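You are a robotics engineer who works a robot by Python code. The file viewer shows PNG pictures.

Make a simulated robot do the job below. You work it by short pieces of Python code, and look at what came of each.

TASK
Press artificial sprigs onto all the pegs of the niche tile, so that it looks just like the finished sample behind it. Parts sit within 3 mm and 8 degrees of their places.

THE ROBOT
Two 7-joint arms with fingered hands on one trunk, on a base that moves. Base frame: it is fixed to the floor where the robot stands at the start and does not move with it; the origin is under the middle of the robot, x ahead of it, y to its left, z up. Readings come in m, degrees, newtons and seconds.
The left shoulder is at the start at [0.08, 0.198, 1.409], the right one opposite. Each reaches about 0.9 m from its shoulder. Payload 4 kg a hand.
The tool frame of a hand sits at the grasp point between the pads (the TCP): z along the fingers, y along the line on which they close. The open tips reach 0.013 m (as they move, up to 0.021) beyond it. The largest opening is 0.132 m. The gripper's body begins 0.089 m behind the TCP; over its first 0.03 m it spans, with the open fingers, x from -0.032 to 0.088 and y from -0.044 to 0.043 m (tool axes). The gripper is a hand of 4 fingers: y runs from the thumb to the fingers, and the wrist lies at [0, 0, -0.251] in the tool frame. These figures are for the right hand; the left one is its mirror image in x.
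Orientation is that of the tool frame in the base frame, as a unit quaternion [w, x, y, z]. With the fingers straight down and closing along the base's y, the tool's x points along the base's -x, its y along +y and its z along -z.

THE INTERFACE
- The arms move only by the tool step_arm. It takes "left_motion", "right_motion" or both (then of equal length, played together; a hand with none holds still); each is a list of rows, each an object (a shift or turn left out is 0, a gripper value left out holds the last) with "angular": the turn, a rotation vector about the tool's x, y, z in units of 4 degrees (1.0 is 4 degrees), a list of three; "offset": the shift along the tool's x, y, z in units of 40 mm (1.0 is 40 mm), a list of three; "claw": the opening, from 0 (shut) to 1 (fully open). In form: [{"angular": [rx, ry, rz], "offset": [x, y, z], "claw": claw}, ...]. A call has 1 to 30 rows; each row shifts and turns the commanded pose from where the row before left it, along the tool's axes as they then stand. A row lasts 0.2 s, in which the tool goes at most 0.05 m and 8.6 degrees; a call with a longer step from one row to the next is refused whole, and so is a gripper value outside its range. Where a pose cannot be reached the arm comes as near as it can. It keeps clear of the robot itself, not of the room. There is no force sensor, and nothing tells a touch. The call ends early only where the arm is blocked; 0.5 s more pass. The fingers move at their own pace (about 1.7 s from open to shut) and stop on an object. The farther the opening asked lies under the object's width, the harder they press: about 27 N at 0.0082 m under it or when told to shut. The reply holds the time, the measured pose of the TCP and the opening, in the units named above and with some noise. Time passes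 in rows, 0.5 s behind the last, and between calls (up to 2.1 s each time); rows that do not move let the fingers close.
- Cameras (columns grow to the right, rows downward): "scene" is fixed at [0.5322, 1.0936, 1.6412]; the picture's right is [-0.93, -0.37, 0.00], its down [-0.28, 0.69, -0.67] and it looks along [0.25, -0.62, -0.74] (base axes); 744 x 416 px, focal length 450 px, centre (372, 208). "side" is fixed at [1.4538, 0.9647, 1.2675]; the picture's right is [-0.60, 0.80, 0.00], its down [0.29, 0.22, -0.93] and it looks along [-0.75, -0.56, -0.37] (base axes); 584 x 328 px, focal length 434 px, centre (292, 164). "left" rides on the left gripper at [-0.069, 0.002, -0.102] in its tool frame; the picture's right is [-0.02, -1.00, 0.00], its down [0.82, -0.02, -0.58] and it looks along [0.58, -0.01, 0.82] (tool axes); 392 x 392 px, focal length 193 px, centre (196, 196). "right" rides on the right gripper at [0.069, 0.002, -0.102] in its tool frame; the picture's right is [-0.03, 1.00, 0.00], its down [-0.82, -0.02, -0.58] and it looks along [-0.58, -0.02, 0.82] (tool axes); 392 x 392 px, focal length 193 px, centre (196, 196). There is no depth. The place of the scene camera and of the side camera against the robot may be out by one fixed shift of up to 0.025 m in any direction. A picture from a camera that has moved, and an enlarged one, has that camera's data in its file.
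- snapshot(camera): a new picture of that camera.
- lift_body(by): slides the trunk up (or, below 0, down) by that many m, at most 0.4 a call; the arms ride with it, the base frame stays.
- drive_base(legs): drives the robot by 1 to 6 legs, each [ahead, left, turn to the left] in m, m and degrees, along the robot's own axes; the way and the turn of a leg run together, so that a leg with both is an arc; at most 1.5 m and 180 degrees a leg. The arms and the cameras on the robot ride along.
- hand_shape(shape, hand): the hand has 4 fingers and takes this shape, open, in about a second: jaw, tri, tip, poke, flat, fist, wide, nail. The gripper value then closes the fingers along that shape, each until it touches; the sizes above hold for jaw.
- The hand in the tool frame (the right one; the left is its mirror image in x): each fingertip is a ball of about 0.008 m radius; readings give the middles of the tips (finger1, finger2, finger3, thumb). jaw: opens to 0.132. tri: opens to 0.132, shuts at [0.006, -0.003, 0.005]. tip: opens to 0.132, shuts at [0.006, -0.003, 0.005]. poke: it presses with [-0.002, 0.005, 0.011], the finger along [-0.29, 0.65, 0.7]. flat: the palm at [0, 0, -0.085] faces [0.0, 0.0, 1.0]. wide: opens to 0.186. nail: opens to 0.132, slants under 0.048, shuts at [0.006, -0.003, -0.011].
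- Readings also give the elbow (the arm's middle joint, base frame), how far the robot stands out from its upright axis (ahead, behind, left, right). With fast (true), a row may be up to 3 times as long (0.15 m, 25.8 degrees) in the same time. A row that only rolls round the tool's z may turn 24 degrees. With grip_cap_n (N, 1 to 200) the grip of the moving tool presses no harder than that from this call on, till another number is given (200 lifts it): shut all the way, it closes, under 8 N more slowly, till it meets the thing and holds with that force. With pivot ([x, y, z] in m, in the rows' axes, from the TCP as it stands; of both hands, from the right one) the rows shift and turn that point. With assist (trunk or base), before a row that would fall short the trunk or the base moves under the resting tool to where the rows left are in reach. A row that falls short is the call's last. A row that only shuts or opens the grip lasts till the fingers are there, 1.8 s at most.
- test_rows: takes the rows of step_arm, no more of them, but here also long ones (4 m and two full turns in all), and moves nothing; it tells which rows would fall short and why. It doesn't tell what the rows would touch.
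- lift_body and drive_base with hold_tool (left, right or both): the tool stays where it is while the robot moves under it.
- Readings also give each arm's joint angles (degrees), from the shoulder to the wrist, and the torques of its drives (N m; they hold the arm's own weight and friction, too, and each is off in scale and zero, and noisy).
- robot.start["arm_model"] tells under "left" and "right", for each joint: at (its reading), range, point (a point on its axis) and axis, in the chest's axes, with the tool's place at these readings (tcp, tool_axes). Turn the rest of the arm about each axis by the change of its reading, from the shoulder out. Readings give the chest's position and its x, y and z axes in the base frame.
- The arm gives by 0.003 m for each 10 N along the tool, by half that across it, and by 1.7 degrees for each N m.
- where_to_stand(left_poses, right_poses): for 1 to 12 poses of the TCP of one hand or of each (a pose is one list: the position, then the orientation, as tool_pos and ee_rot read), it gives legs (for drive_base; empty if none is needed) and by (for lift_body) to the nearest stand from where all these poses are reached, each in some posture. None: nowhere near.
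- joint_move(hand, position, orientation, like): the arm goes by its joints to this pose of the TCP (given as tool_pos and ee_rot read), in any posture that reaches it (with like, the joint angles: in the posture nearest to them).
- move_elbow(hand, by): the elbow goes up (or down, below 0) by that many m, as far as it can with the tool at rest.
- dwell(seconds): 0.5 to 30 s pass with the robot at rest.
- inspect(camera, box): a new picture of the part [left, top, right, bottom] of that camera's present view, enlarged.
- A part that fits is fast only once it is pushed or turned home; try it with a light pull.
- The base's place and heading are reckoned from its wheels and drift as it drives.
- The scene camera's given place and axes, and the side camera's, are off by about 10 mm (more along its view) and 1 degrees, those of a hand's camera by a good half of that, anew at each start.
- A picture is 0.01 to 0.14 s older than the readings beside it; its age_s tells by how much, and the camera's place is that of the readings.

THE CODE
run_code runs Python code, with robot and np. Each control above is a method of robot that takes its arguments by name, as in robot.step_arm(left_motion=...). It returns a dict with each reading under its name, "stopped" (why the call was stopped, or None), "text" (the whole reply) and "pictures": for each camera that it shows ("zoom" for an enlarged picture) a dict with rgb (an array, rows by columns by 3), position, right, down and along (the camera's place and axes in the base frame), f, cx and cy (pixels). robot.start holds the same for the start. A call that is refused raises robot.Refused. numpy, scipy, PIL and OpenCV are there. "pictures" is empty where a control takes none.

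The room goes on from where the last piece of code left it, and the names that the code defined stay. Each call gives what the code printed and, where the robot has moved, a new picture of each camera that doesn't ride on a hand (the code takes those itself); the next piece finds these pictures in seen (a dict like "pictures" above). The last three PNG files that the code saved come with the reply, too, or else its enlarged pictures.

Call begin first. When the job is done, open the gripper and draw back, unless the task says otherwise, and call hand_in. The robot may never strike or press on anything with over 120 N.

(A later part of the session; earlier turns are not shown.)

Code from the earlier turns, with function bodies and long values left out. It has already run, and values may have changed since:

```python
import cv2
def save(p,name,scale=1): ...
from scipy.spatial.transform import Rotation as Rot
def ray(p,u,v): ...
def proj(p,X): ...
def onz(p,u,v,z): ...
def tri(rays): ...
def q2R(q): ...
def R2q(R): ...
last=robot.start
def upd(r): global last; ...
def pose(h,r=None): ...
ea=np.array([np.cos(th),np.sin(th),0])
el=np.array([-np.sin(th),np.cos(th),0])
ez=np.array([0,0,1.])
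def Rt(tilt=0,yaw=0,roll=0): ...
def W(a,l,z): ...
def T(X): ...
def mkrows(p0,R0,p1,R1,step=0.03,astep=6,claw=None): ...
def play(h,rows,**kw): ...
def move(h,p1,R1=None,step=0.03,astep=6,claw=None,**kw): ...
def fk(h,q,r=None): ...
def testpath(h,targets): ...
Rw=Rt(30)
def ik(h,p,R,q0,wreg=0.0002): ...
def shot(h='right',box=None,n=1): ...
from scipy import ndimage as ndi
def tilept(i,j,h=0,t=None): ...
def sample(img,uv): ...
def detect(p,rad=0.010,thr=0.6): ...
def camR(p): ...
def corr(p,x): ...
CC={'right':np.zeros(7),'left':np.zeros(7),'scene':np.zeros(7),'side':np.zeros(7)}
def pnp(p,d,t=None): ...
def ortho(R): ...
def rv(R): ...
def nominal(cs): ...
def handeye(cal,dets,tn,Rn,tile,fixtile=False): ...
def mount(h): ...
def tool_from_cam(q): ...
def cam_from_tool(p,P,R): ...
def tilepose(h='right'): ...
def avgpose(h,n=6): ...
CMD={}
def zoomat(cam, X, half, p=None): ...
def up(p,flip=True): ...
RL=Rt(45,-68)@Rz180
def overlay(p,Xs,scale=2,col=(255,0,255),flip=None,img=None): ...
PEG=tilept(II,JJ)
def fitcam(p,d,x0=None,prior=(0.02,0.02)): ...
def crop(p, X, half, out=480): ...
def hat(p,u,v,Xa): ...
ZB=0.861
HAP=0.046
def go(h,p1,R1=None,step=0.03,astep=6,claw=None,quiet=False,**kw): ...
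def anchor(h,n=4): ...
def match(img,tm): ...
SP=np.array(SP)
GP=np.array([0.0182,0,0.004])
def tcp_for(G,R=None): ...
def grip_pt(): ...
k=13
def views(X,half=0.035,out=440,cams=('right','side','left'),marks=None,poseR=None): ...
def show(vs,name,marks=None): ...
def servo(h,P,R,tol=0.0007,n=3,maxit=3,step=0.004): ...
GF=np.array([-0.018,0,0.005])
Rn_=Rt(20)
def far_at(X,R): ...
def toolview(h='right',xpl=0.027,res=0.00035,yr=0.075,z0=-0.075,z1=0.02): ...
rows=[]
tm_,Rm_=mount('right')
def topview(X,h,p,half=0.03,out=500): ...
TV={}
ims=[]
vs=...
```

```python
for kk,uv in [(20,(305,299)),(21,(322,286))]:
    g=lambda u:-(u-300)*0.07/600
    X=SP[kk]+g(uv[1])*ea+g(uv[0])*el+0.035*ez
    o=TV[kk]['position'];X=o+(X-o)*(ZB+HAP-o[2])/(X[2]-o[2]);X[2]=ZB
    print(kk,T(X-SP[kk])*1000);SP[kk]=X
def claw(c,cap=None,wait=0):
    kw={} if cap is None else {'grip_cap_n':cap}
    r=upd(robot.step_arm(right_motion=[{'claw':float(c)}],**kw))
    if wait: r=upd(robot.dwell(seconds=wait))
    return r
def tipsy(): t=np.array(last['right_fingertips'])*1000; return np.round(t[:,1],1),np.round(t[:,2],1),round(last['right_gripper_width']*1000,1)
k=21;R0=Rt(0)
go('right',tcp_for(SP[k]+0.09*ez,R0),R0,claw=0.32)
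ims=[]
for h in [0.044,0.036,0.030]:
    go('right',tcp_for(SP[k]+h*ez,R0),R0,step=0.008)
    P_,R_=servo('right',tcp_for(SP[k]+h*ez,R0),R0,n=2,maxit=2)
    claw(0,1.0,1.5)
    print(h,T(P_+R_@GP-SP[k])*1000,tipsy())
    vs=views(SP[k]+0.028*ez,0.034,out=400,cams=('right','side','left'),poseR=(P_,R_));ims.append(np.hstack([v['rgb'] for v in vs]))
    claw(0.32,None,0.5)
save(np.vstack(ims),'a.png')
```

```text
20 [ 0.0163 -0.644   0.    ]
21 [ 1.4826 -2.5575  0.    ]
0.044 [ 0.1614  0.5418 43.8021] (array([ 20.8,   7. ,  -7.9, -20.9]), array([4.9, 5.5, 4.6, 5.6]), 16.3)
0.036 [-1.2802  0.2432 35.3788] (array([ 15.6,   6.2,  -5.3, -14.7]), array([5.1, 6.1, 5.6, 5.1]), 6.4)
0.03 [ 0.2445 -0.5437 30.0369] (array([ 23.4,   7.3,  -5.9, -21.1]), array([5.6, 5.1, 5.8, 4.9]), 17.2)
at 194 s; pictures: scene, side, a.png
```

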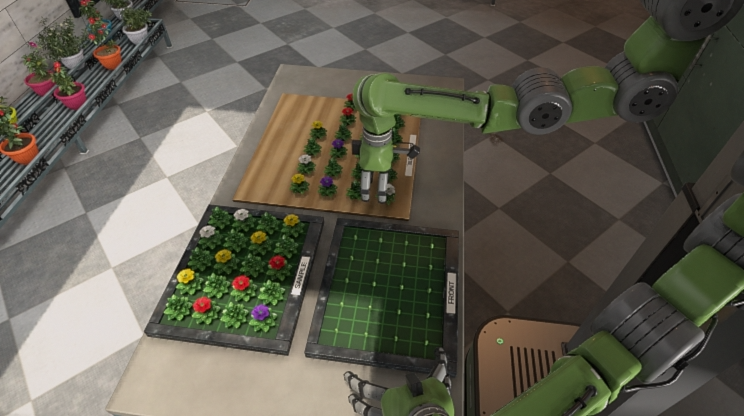

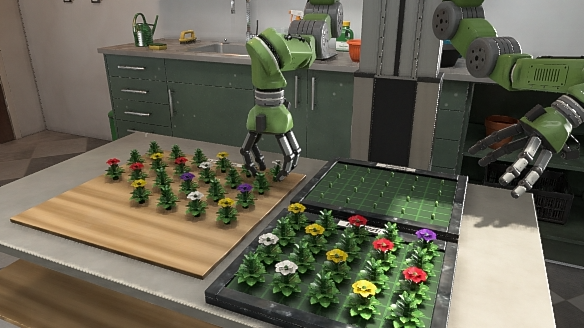

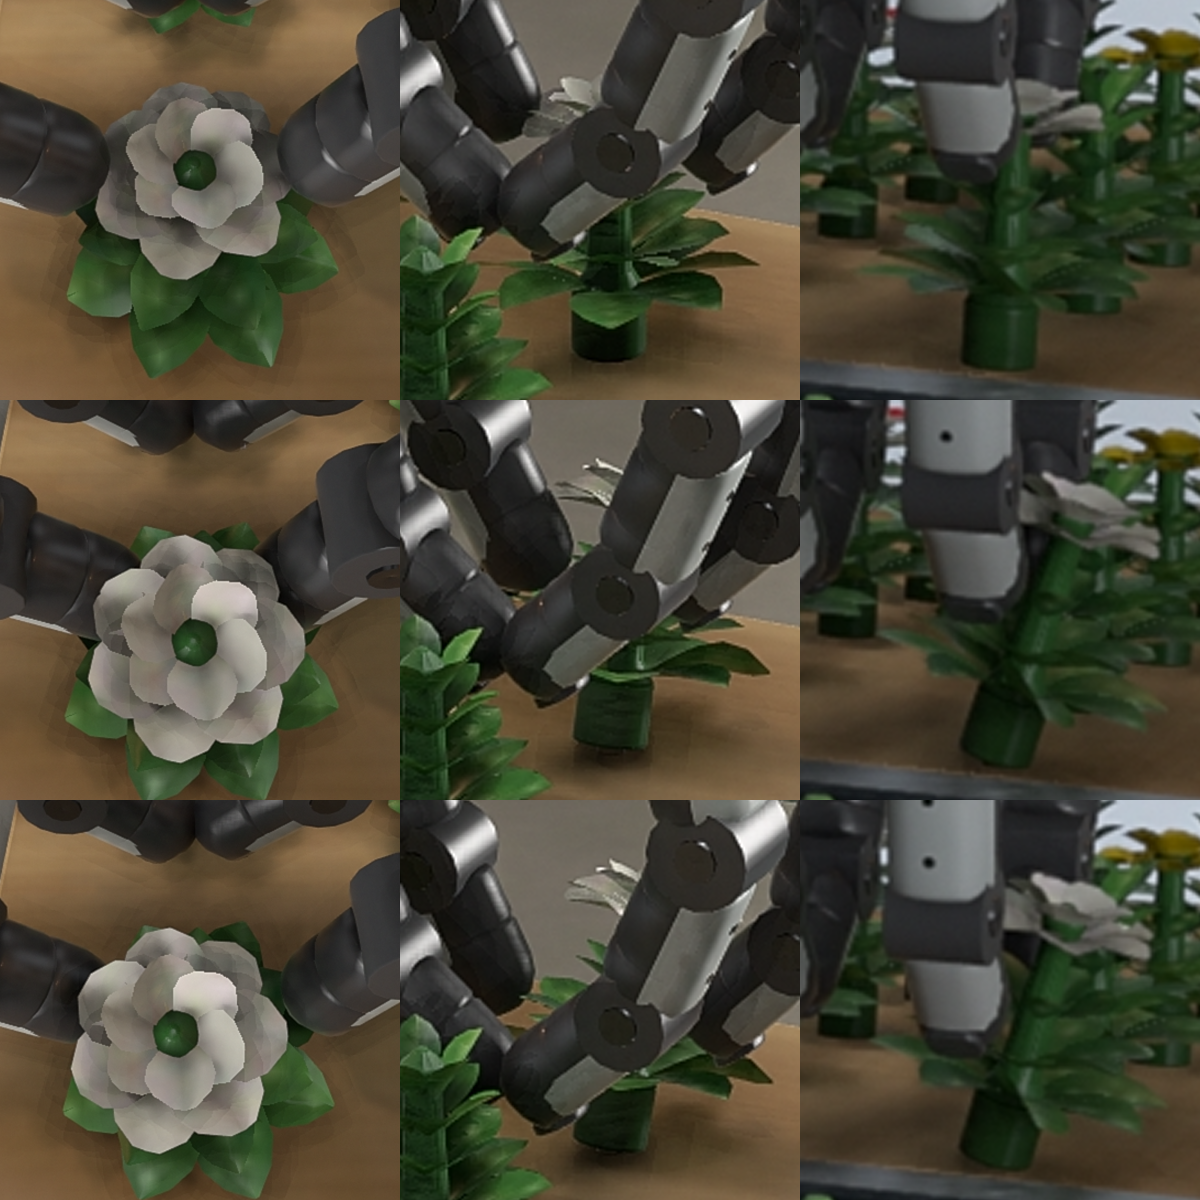

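```python
vs=views(SP[k]+0.028*ez,0.04,out=480,cams=('right','side','left'),poseR=(P_,R_));show(vs,'a.png',[SP[k],SP[k]+HAP*ez]);print(tipsy())
```

```text
(array([ 28.4,  29.2, -28.2, -28.4]), array([5.1, 6.3, 5.7, 6. ]), 40.9)
at 194 s; pictures: a.png
```

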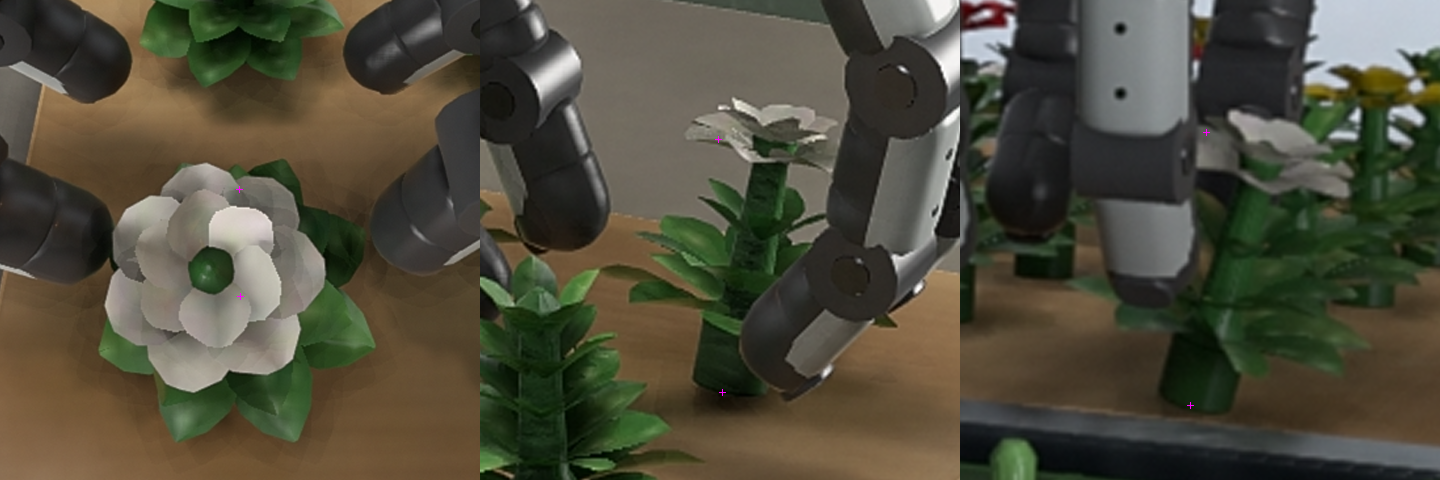

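```python
GC=np.array([0,0,0.005])
def cage_at(X,R): return X-R@GC
go('right',tcp_for(SP[k]+0.07*ez,R0),R0,step=0.005)
vs=views(SP[k]+0.028*ez,0.04,out=400,cams=('right','side','left'));ims=[np.hstack([overlay(v,[SP[k],SP[k]+HAP*ez],1) for v in vs])]
save(np.vstack(ims),'a.png')
```

```text
at 196 s; pictures: scene, side, a.png
```

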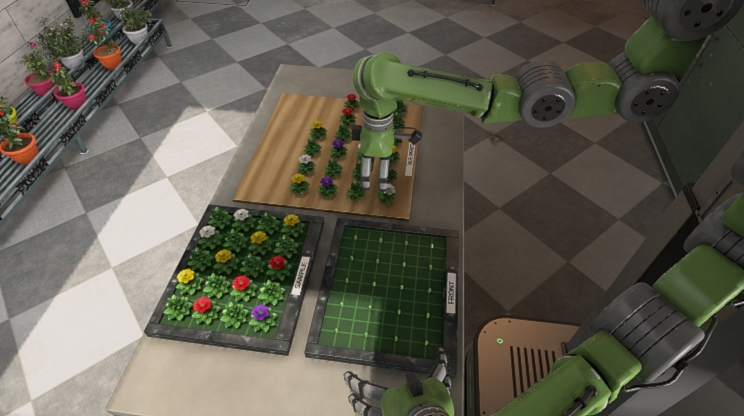

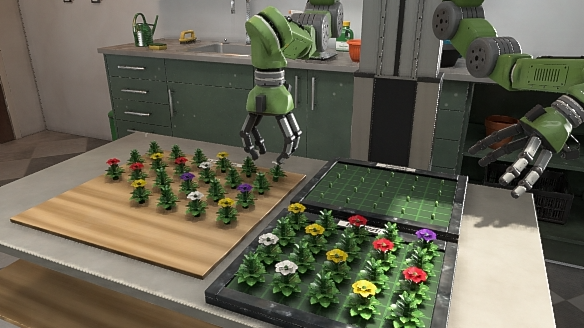

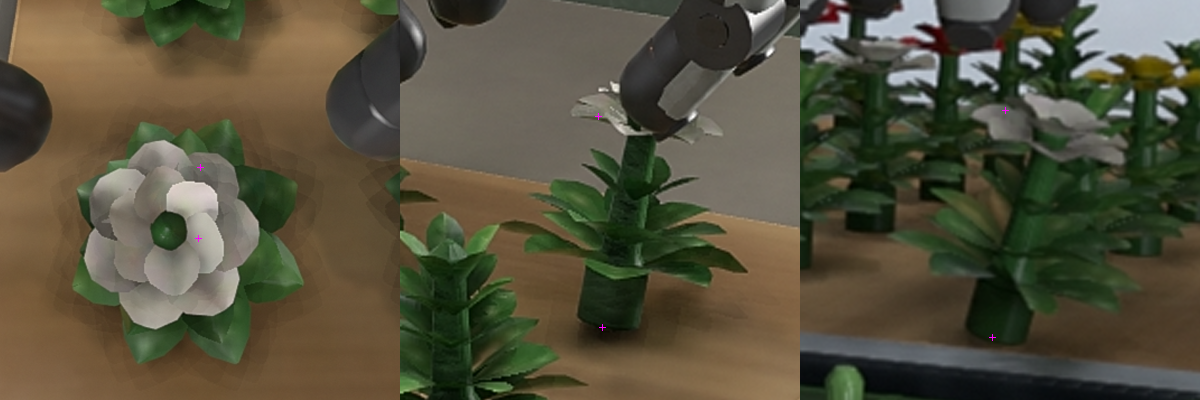

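```python
F,e=tri([ray(vs[0],169,231),ray(vs[2],252,113)]);print(T(F-SP[k])*1000,e)
C=F.copy();C[2]=ZB+0.042
go('right',cage_at(C+0.03*ez,R0),R0,step=0.01)
go('right',cage_at(C,R0),R0,step=0.006)
P_,R_=servo('right',cage_at(C,R0),R0,n=2,maxit=2)
ims=[]
def look(X,half=0.036,out=400,cams=('right','side','left'),marks=None):
    vs=views(X,half,out=out,cams=cams);ims.append(np.hstack([overlay(v,marks,1) if marks is not None else v['rgb'] for v in vs]));return vs
claw(0.16,1.0,1.5);print(tipsy());look(SP[k]+0.028*ez)
go('right',cage_at(SP[k]+0.042*ez-0.001*ea,R0),R0,step=0.0015);print(tipsy());look(SP[k]+0.028*ez)
save(np.vstack(ims),'a.png')
```

```text
[-10.8017   5.923   46.6219] [np.float64(0.00019543033943935945), np.float64(0.0001954303394393353)]
(array([ 18. ,  19.2, -17.7, -19.1]), array([5.5, 5.4, 5.1, 5. ]), 20.5)
(array([ 18. ,  19.2, -17.7, -19.1]), array([5.5, 5.4, 5.1, 5. ]), 20.5)
at 207 s; pictures: scene, side, a.png
```

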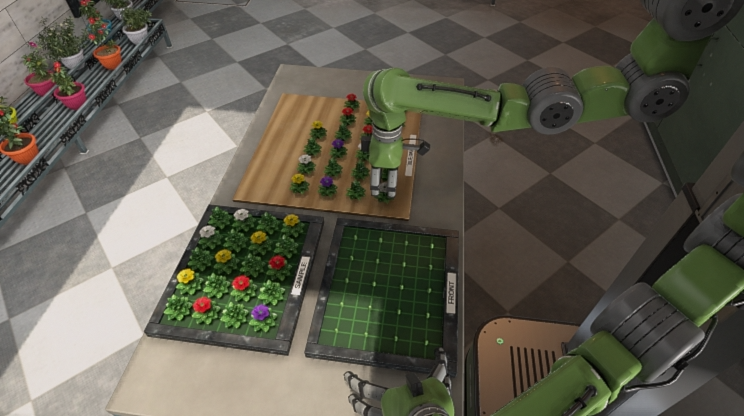

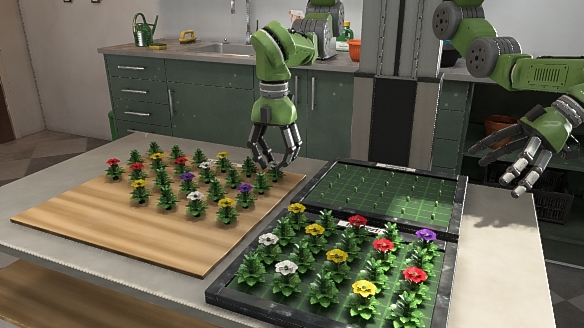

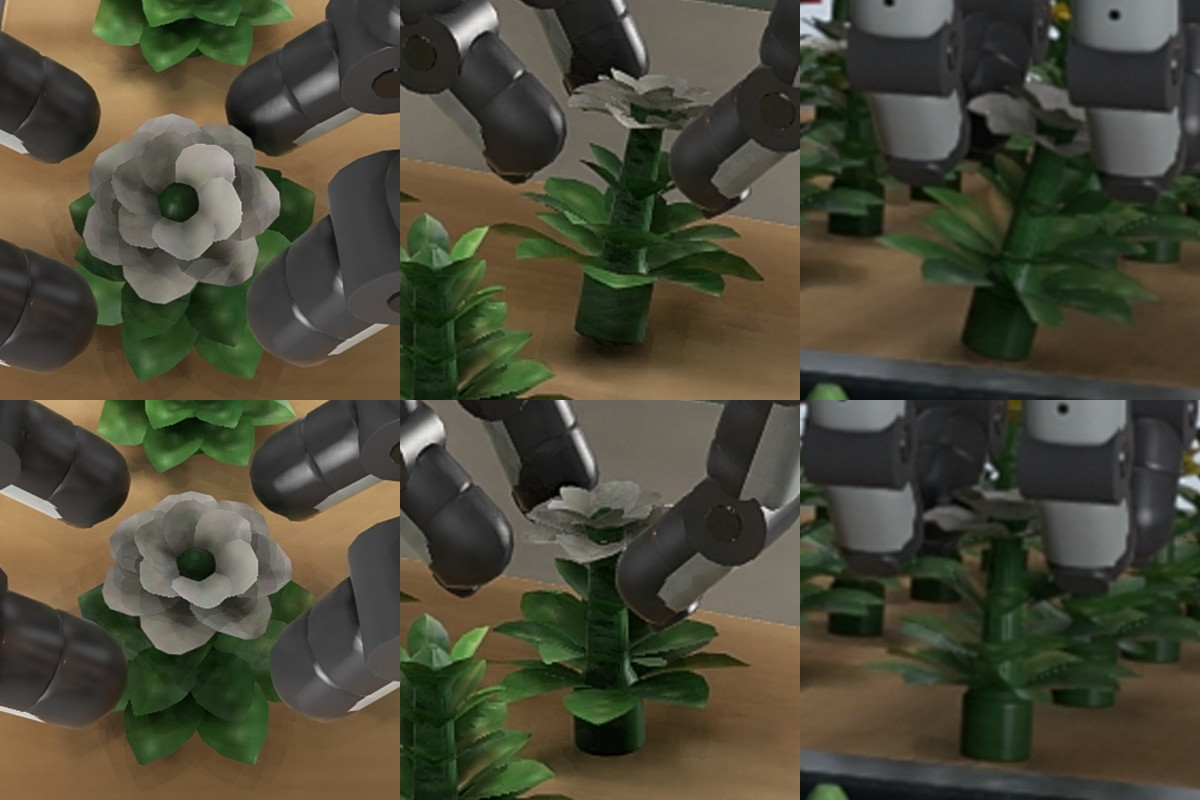

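```python
ims=[]
P_,R_=servo('right',cage_at(SP[k]+0.042*ez-0.001*ea,R0),R0,n=2,maxit=2);print(T(P_+R_@GC-SP[k])*1000)
claw(0,2.0,1.5);print(tipsy());look(SP[k]+0.028*ez)
claw(0,8.0,1.0);print(tipsy());look(SP[k]+0.028*ez)
save(np.vstack(ims),'a.png')
```

```text
[-0.2905 -0.5395 41.4036]
(array([  7.6,   8.2, -10.3,  -8.1]), array([5.1, 4.9, 4.7, 5.3]), 1.7)
(array([ 5.6,  5.1, -6.8, -5.4]), array([4. , 3.9, 4.1, 4. ]), 1.0)
at 216 s; pictures: scene, side, a.png
```

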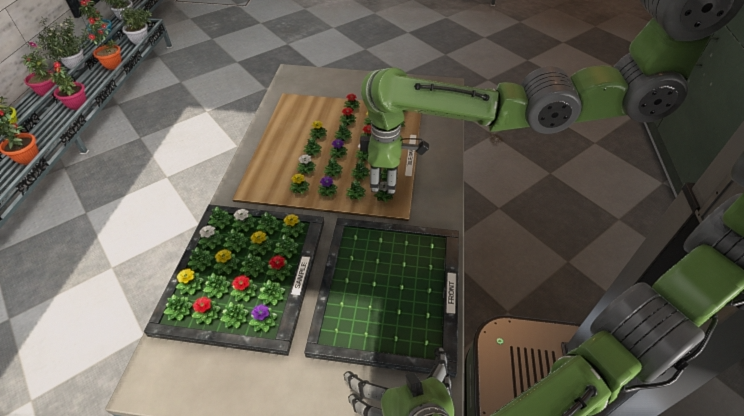

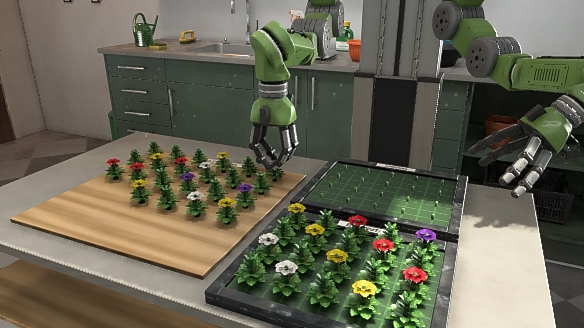

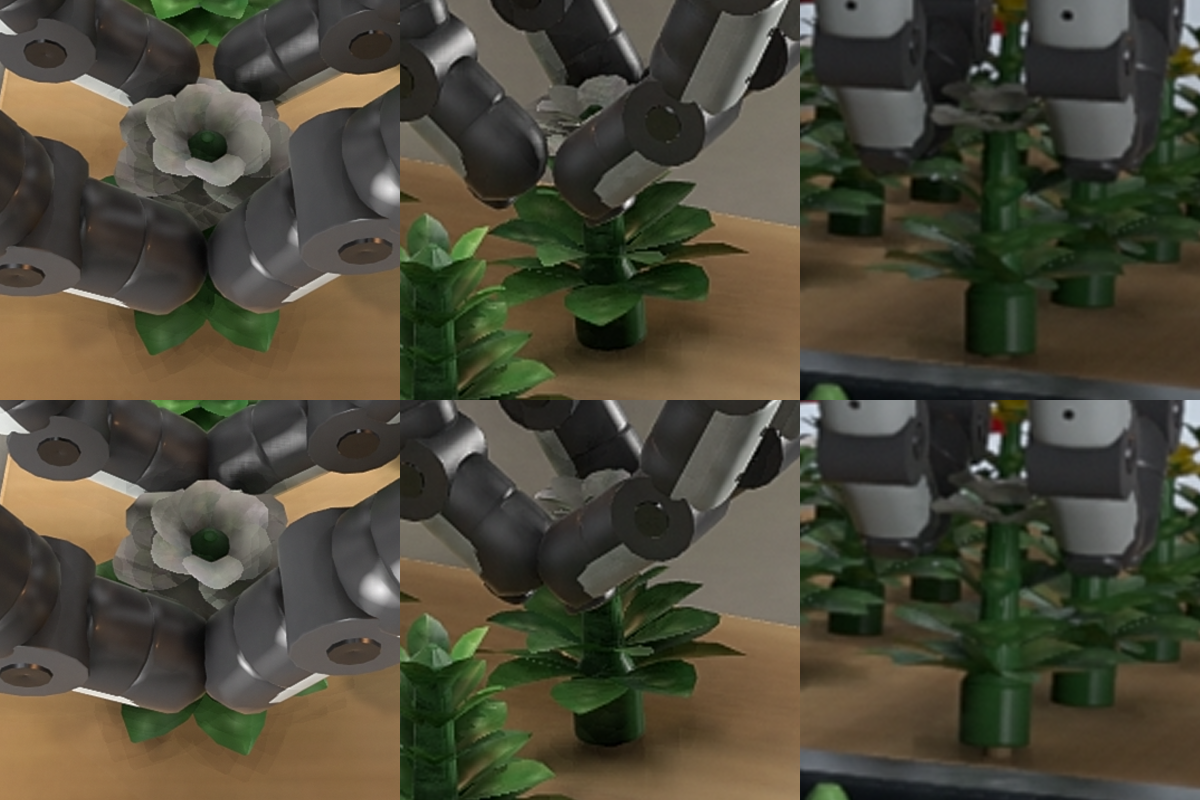

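```python
ims=[]
CMD['right']=(P_,R_)
go('right',CMD['right'][0]+0.016*ez,R0,step=0.002);print(tipsy());look(SP[k]+0.036*ez,half=0.04)
go('right',CMD['right'][0]+0.05*ez,R0,step=0.01);print(tipsy());look(SP[k]+0.094*ez,half=0.036)
save(np.vstack(ims),'a.png')
```

```text
(array([ 5.6,  5.1, -6.8, -5.4]), array([4. , 3.9, 4.1, 4. ]), 1.0)
(array([ 5.6,  5.1, -6.8, -5.4]), array([4. , 3.9, 4.1, 4. ]), 0.9)
at 219 s; pictures: scene, side, a.png
```

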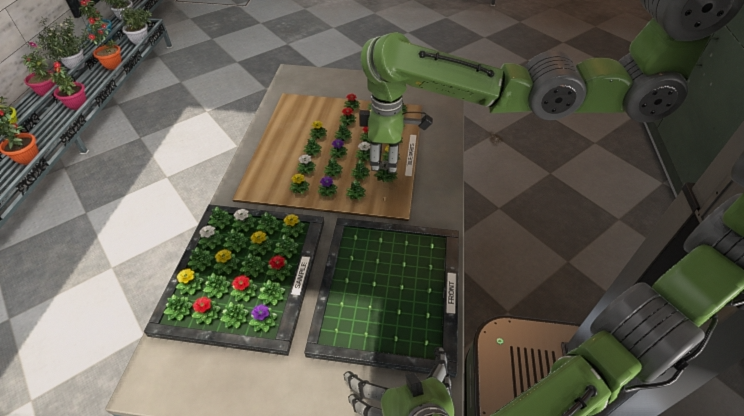

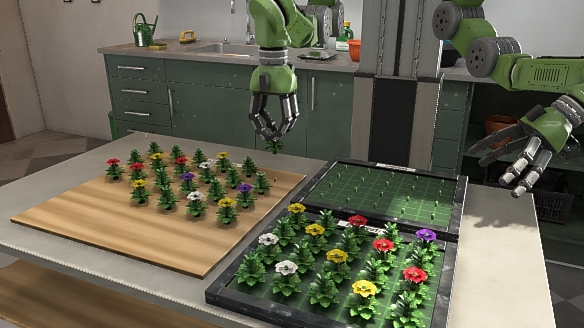

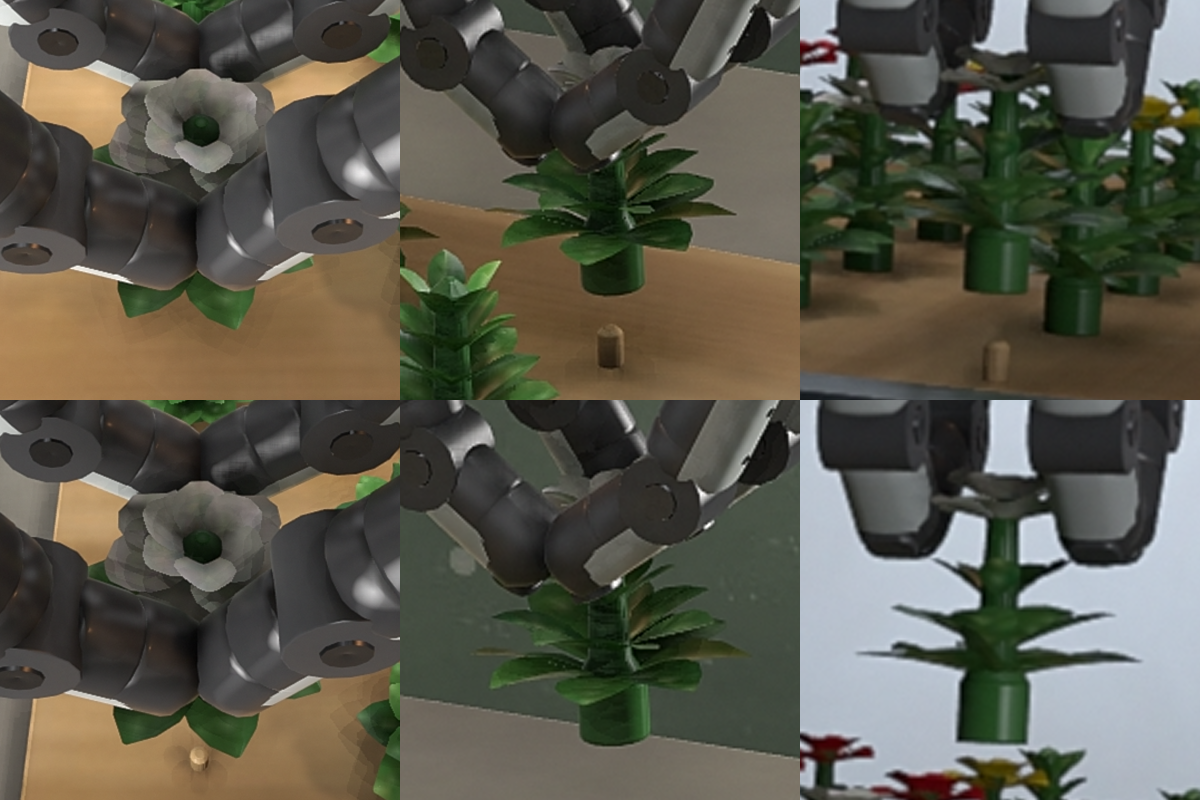

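```python
def left_to_row(i):
    a=T(PEG[i,2])[0]
    go('left',W(a+0.018,0.665,0.925),RL,step=0.02)
anchor('left',2);left_to_row(2)
SOCK=np.array([0,0,0.0444])
def sock_at(X,R=None):
    R=R0 if R is None else R
    return X-R@SOCK
i,j=2,0
go('right',sock_at(PEG[i,j]+0.06*ez),R0,step=0.02)
go('right',sock_at(PEG[i,j]+0.018*ez),R0,step=0.008)
def vplane(p,X,w=0.03,h0=-0.006,h1=0.06,res=0.000125):
    d=X-p['position'];d[2]=0;d/=np.linalg.norm(d);rt=np.cross(d,ez)
    s=np.arange(-w,w,res)+res/2;hh=np.arange(h1,h0,-res)-res/2
    S_,H_=np.meshgrid(s,hh);uv=proj(p,X+S_[...,None]*rt+H_[...,None]*ez)
    im=cv2.remap(p['rgb'],(uv[...,0]-.5).astype(np.float32),(uv[...,1]-.5).astype(np.float32),cv2.INTER_CUBIC)
    return dict(im=im,s=s,h=hh,rt=rt,d=d,res=res,X=X,cam=p,el=np.arctan2((p['position']-X)[2],np.linalg.norm((p['position']-X)[:2])))
def vview(cam,X,w=0.03,h0=-0.006,h1=0.06,res=0.000125,fix=None):
    C=X+(h0+h1)/2*ez;p=shot(cam);d=(C-p['position'])@p['along']
    hp=max((h1-h0)/2*p['f']/d*1.25,{'right':33,'left':33,'side':28,'scene':35}[cam])
    z=zoomat(cam,C,hp,p)
    if fix is not None: z=corr(z,fix)
    return vplane(z,X,w,h0,h1,res)
def ticks(v,gain=1.5):
    im=np.clip(v['im']*gain,0,255).astype(np.uint8).copy();r=v['res']
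    x0=int(round(-v['s'][0]/r))
    for h in np.arange(0,v['h'][0],0.005):
        y=int(round((v['h'][0]-h)/r));im[y:y+1,x0-2:x0+3]=(255,0,255);im[y:y+1,:8 if round(h*1000)%10 else 16]=(255,255,0)
    return im
def leftfix():
    c=corr(shot('left',[66,110,326,370][:0] or None),CC['left']);d=detect(c,rad=0.005,thr=0.55)
    if len(d)<8: return np.zeros(7),len(d),0
    x,sd=fitcam(c,d,prior=(0.002,0.003));return x,len(d),sd
fx,n,sd=leftfix();print(fx*1000,n,sd)
vv=[vview('side',PEG[i,j]),vview('left',PEG[i,j],fix=fx)]
save(np.hstack([ticks(v) for v in vv]),'a.png',1.3)
for v in vv:print(T(v['rt']),np.degrees(v['el']))
```

```text
[-0.9879 -0.7389  0.8747  0.4892  1.732  -0.5475  0.    ] 15 0.09615971466420517
[-0.2906  0.9568  0.    ] 25.161325263901702
[-0.9965 -0.0839  0.    ] 10.889206767916551
at 225 s; pictures: scene, side, a.png
```

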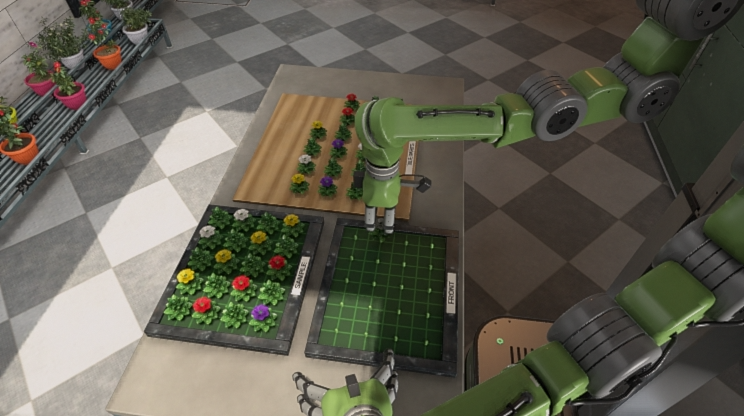

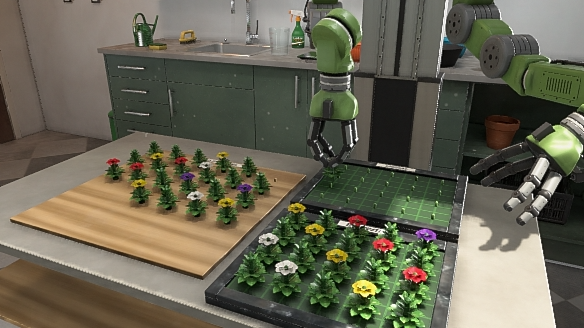

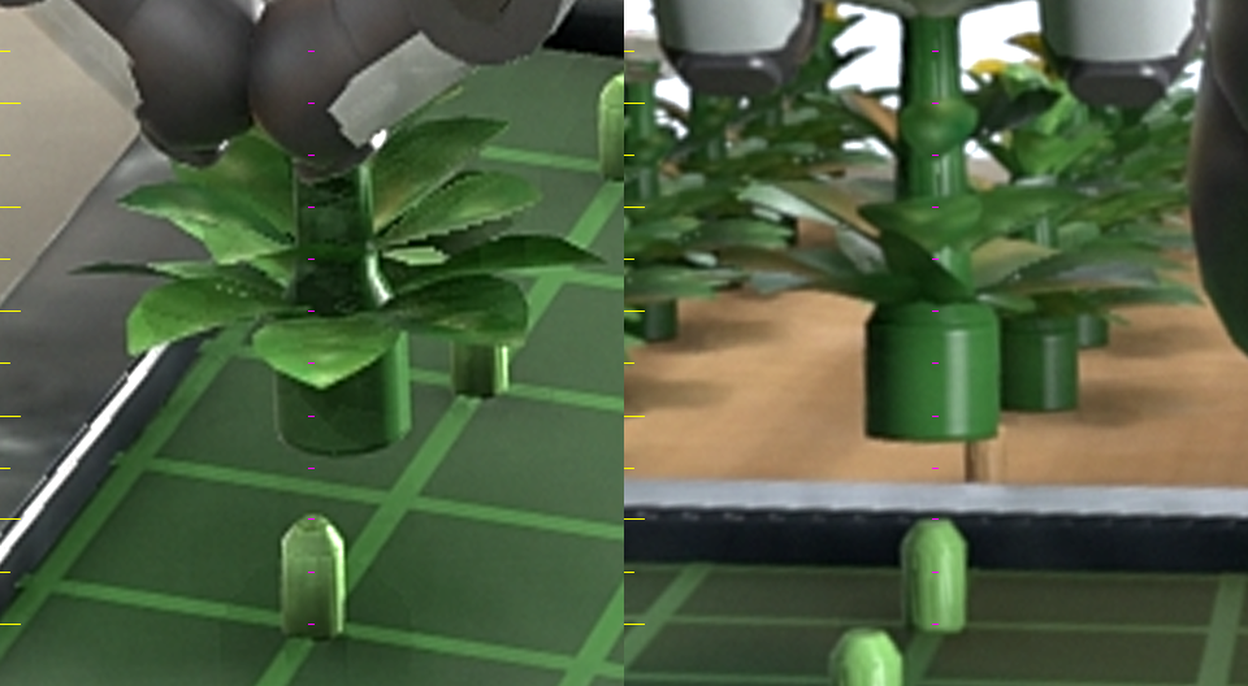

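```python
def edges(v,h0,h1,width,rng=0.006,c0=0.0):
    I=v['im'].astype(np.float32);m=(v['h']>=h0)&(v['h']<=h1)
    L=np.log(I[m]+12);g=ndi.gaussian_filter1d(L,1.5,axis=1,order=1)
    e=np.linalg.norm(np.median(g,0),axis=1)
    cs=c0+np.arange(-rng,rng,0.00005)
    a=np.interp(cs-width/2,v['s'],e);b=np.interp(cs+width/2,v['s'],e);sc=np.sqrt((a+.002)*(b+.002))
    n=sc.argmax();return cs[n],sc[n]
def bottom(v,c,hb,rng=0.004):
    I=v['im'].astype(np.float32);m=np.abs(v['s']-c)<0.002
    g=np.linalg.norm(np.median(ndi.gaussian_filter1d(np.log(I[:,m]+12),1.5,axis=0,order=1),1),axis=1)
    off=0.0064*np.tan(v['el']-np.arctan(hb/np.linalg.norm((v['cam']['position']-v['X'])[:2])))
    ok=np.abs(v['h']+off-hb)<rng;n=np.argmax(g*ok);return v['h'][n]+off,g[n],off
WS=0.0128;WP=0.0061
def meas(i,j,hb,fix=None,peg=True,w=0.024,h1=0.05):
    vv=[vview('side',PEG[i,j],w=w,h1=h1),vview('left',PEG[i,j],fix=fix,w=w,h1=h1)];out=[];im=[]
    for v in vv:
        c,sc=edges(v,hb+0.0005,hb+0.005,WS)
        pc,ps=edges(v,0.0005,min(0.0065,hb-0.002),WP,rng=0.003) if peg else (0,0)
        b,bs,off=bottom(v,c,hb)
        out.append((c,pc,b,sc,ps,bs));I=ticks(v);r=v['res']
        px=lambda s,h:(int(round((s-v['s'][0])/r)),int(round((v['h'][0]-h)/r)))
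        for sg in(-1,1):
            cv2.line(I,px(c+sg*WS/2,hb-0.0015),px(c+sg*WS/2,hb+0.001),(255,0,0),1)
            if peg:cv2.line(I,px(pc+sg*WP/2,-0.004),px(pc+sg*WP/2,-0.0005),(255,0,0),1)
        cv2.line(I,px(c-0.001,b-off),px(c+0.001,b-off),(255,0,0),1);im.append(I)
    out=np.array(out);A=np.array([v['rt'][:2] for v in vv]);d=np.r_[np.linalg.solve(A,out[:,0]-out[:,1]),0]
    return d,out,np.hstack(im)
d,o,im=meas(i,j,0.018,fx);print(T(d)*1000,o*1000);ims=[im]
P_,R_=avgpose('right',3);hb=o[1,2]
So=R_.T@(PEG[i,j]+d+hb*ez-P_);print('socket in tool',So*1000)
ax=So-GC;ax/=np.linalg.norm(ax);print('tilt',np.degrees(np.arcsin(ax[:2])))
def upright(ax,R=None):
    R=R0 if R is None else R
    v=R@ax;w=np.cross(v,-ez);return Rot.from_rotvec(w/np.linalg.norm(w)*np.arcsin(np.linalg.norm(w))).as_matrix()@R
Rp=upright(ax);CMD['right']=(P_,R_)
go('right',PEG[i,j]+0.014*ez-Rp@So,Rp,step=0.002,astep=1)
d,o,im=meas(i,j,0.014,fx);print(T(d)*1000,o*1000);ims.append(im)
save(np.hstack(ims),'a.png')
```

```text
[-0.0126  3.1315  0.    ] [[  3.1      0.1     18.9054 138.1568 295.5434 246.3526]
 [ -0.2      0.05    18.3952 324.5968 109.5614 266.8056]]
socket in tool [-0.2348  1.0882 45.3473]
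tilt [-0.3334  1.5449]
[0.1253 0.2993 0.    ] [[  0.35     0.1     13.4414 109.2816 311.3122 168.4458]
 [ -0.55    -0.4     11.5792 255.1351 111.0169 356.4354]]
at 228 s; pictures: scene, side, a.png
```

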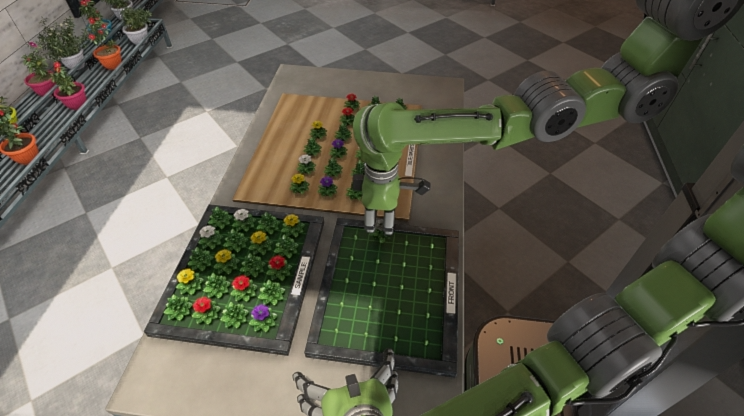

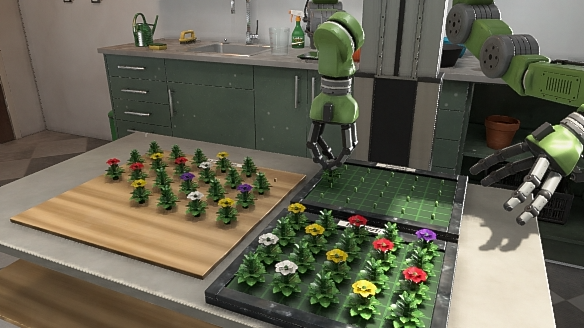

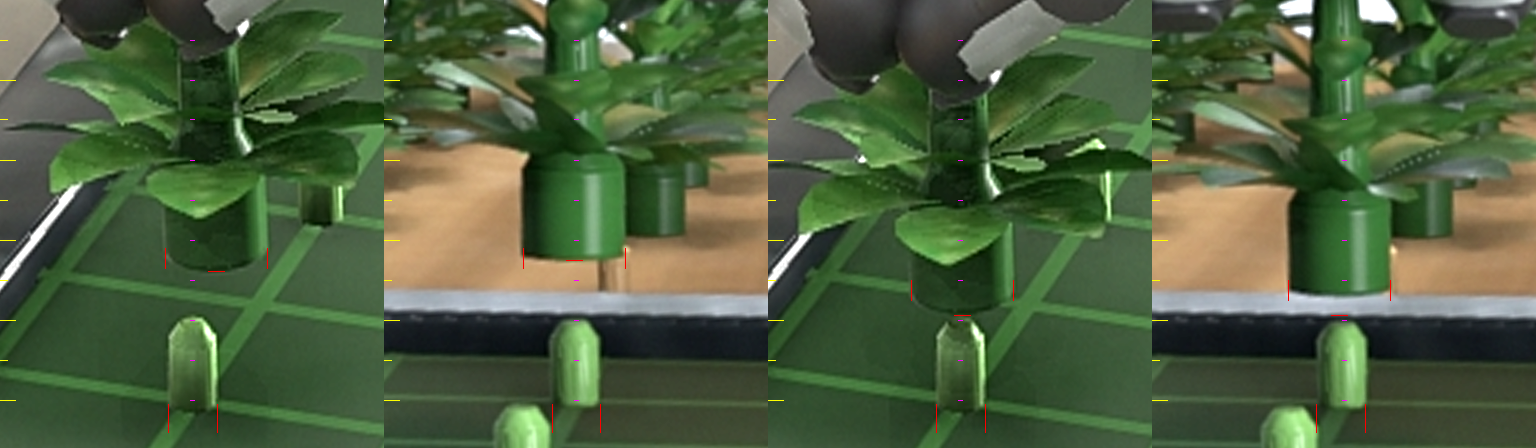

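```python
ims=[]
base=CMD['right'][0]-d
for h in [0.008,0.005,0.002,-0.001]:
    go('right',base+(h-0.014)*ez,Rp,step=0.0015)
    P_,R_=avgpose('right',1)
    vv=[vview('side',PEG[i,j],w=0.022,h1=0.06,res=0.00015),vview('left',PEG[i,j],fix=fx,w=0.022,h1=0.06,res=0.00015)]
    print(h,T(P_+R_@So-PEG[i,j])*1000,tipsy(),last['right_joint torques'])
    ims.append(np.vstack([ticks(v) for v in vv]))
save(np.hstack(ims),'a.png')
```

```text
0.008 [ 0.8177 -1.1679  6.5993] (array([ 5.6,  5.1, -6.8, -5.4]), array([4. , 3.9, 4.1, 4. ]), 0.9) [0.54, 13.87, 13.56, 6.55, -0.18, 0.01, -0.01]
0.005 [-0.1212 -1.4285  3.8516] (array([ 5.6,  5.1, -6.8, -5.4]), array([4. , 3.9, 4.1, 4. ]), 0.9) [0.24, 13.62, 13.77, 5.75, -0.22, 0.03, -0.02]
0.002 [-0.1074 -1.224   0.7149] (array([ 5.6,  5.1, -6.8, -5.4]), array([4. , 3.9, 4.1, 4. ]), 0.9) [0.39, 13.47, 13.86, 6.2, -0.25, 0.01, -0.02]
-0.001 [ 0.6943 -0.6487 -1.1366] (array([ 5.6,  5.1, -6.8, -5.4]), array([4. , 3.9, 4.1, 4. ]), 0.9) [0.65, 13.31, 13.13, 5.56, -0.25, -0.04, 0.05]
at 232 s; pictures: scene, side, a.png
```

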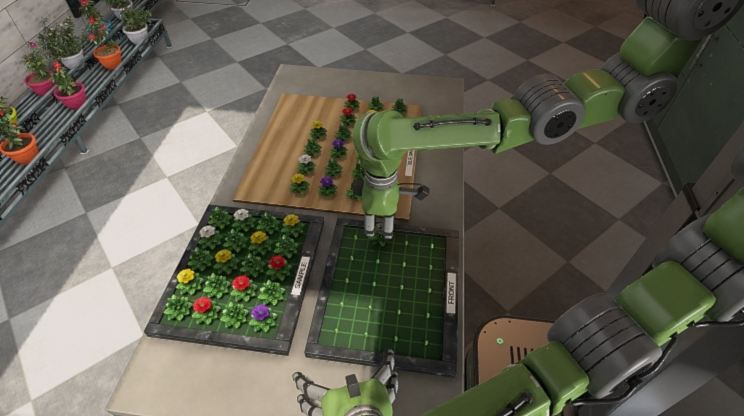

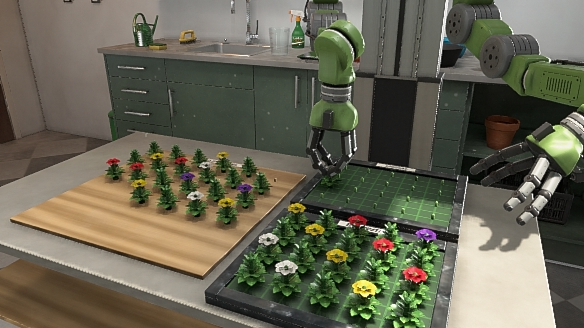

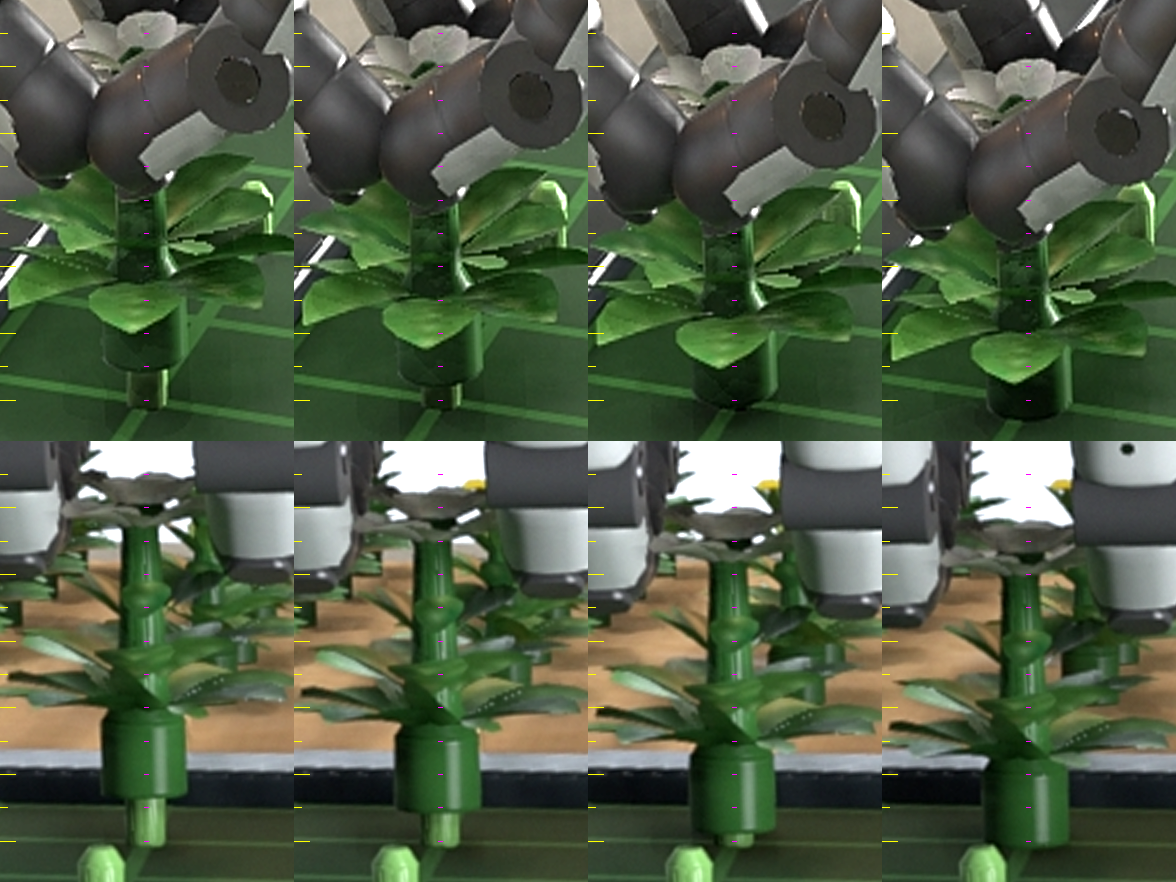

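```python
ims=[]
for h in [-0.0025,-0.004,0.0,0.0025]:
    go('right',base+(h-0.014)*ez,Rp,step=0.001,quiet=True)
    P_,R_=avgpose('right',3)
    vv=[vview('side',PEG[i,j],w=0.022,h1=0.06,res=0.00015),vview('left',PEG[i,j],fix=fx,w=0.022,h1=0.06,res=0.00015)]
    print(h,T(P_+R_@So-PEG[i,j])*1000,tipsy(),last['right_joint torques'],[np.round(bottom(v,0,0.0,0.003)[0]*1000,2) for v in vv])
    ims.append(np.vstack([ticks(v) for v in vv]))
save(np.hstack(ims),'a.png')
```

```text
-0.0025 [-0.2226  0.0125 -2.562 ] (array([ 5.6,  5.1, -6.8, -5.4]), array([4. , 3.9, 4.1, 4. ]), 0.9) [1.16, 12.06, 12.1, 5.54, -0.53, 0.05, -0.04] [np.float64(-0.22), np.float64(0.26)]
-0.004 [ 0.0811 -0.9588 -2.7936] (array([ 5.6,  5.1, -6.9, -5.4]), array([4. , 3.9, 3.4, 4. ]), 1.0) [1.6, 11.83, 11.19, 4.9, -0.68, 0.07, -0.04] [np.float64(-0.22), np.float64(-2.78)]
0.0 [-0.3091 -0.5905 -3.0446] (array([ 5.6,  5.1, -6.9, -5.4]), array([4. , 3.9, 3.4, 4. ]), 1.0) [0.64, 14.53, 13.83, 6.85, -0.54, 0.12, -0.09] [np.float64(-0.22), np.float64(-2.93)]
0.0025 [0.2074 0.1778 1.7291] (array([ 5.6,  5.1, -6.6, -5.4]), array([4. , 3.9, 4.2, 4. ]), 0.1) [0.2, 14.09, 14.09, 6.1, -0.06, 0.0, 0.0] [np.float64(1.43), np.float64(-0.67)]
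at 241 s; pictures: scene, side, a.png
```

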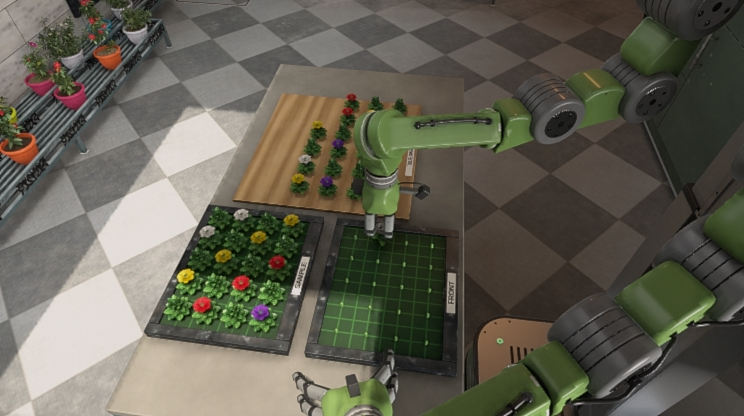

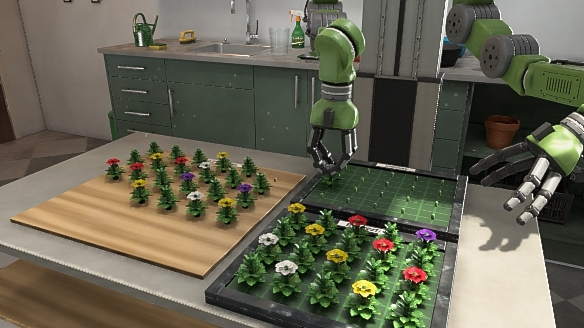

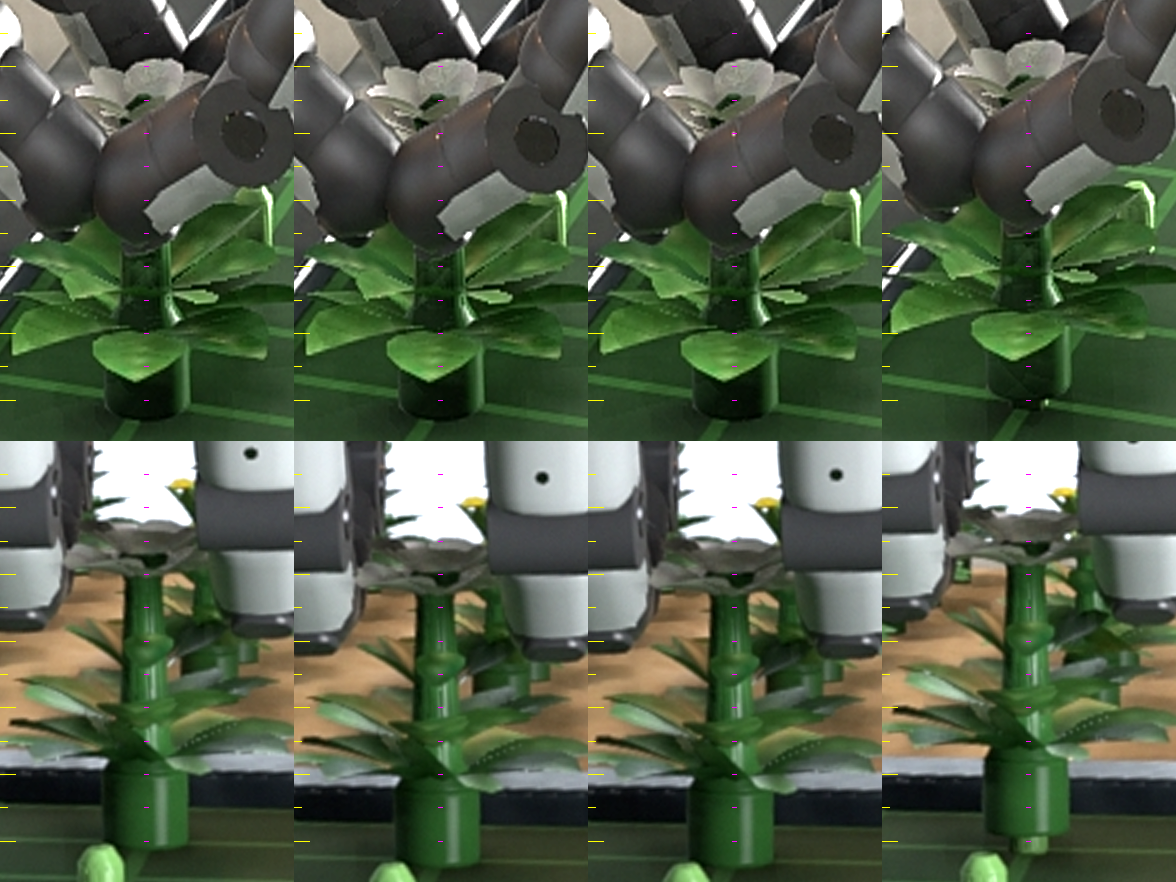

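```python
ims=[]
def pv(i,j,w=0.022,h1=0.06,res=0.00015,refix=True):
    global fx
    if refix:
        f_,n,sd=leftfix()
        if n>=8: fx=f_
    vv=[vview('side',PEG[i,j],w=w,h1=h1,res=res),vview('left',PEG[i,j],fix=fx,w=w,h1=h1,res=res)]
    ims.append(np.vstack([ticks(v) for v in vv]));return vv
pv(i,j);print(last['chest position'],last['robot x, y, heading'])
claw(0.1,None,0.5);pv(i,j);print(tipsy())
claw(0.22,None,1.0);pv(i,j);print(tipsy())
go('right',CMD['right'][0]+0.025*ez,R0,step=0.005);pv(i,j)
save(np.hstack(ims),'a.png')
```

```text
[0.1898, 0.4231, 1.3462] [0.1875, 0.4221, 13.4]
(array([ 15.1,  15.2, -13.7, -14.8]), array([6.7, 6.3, 5.9, 4.4]), 12.4)
(array([ 21.7,  21.6, -22.7, -22. ]), array([5.3, 6. , 5.8, 5.4]), 27.7)
at 246 s; pictures: scene, side, a.png
```

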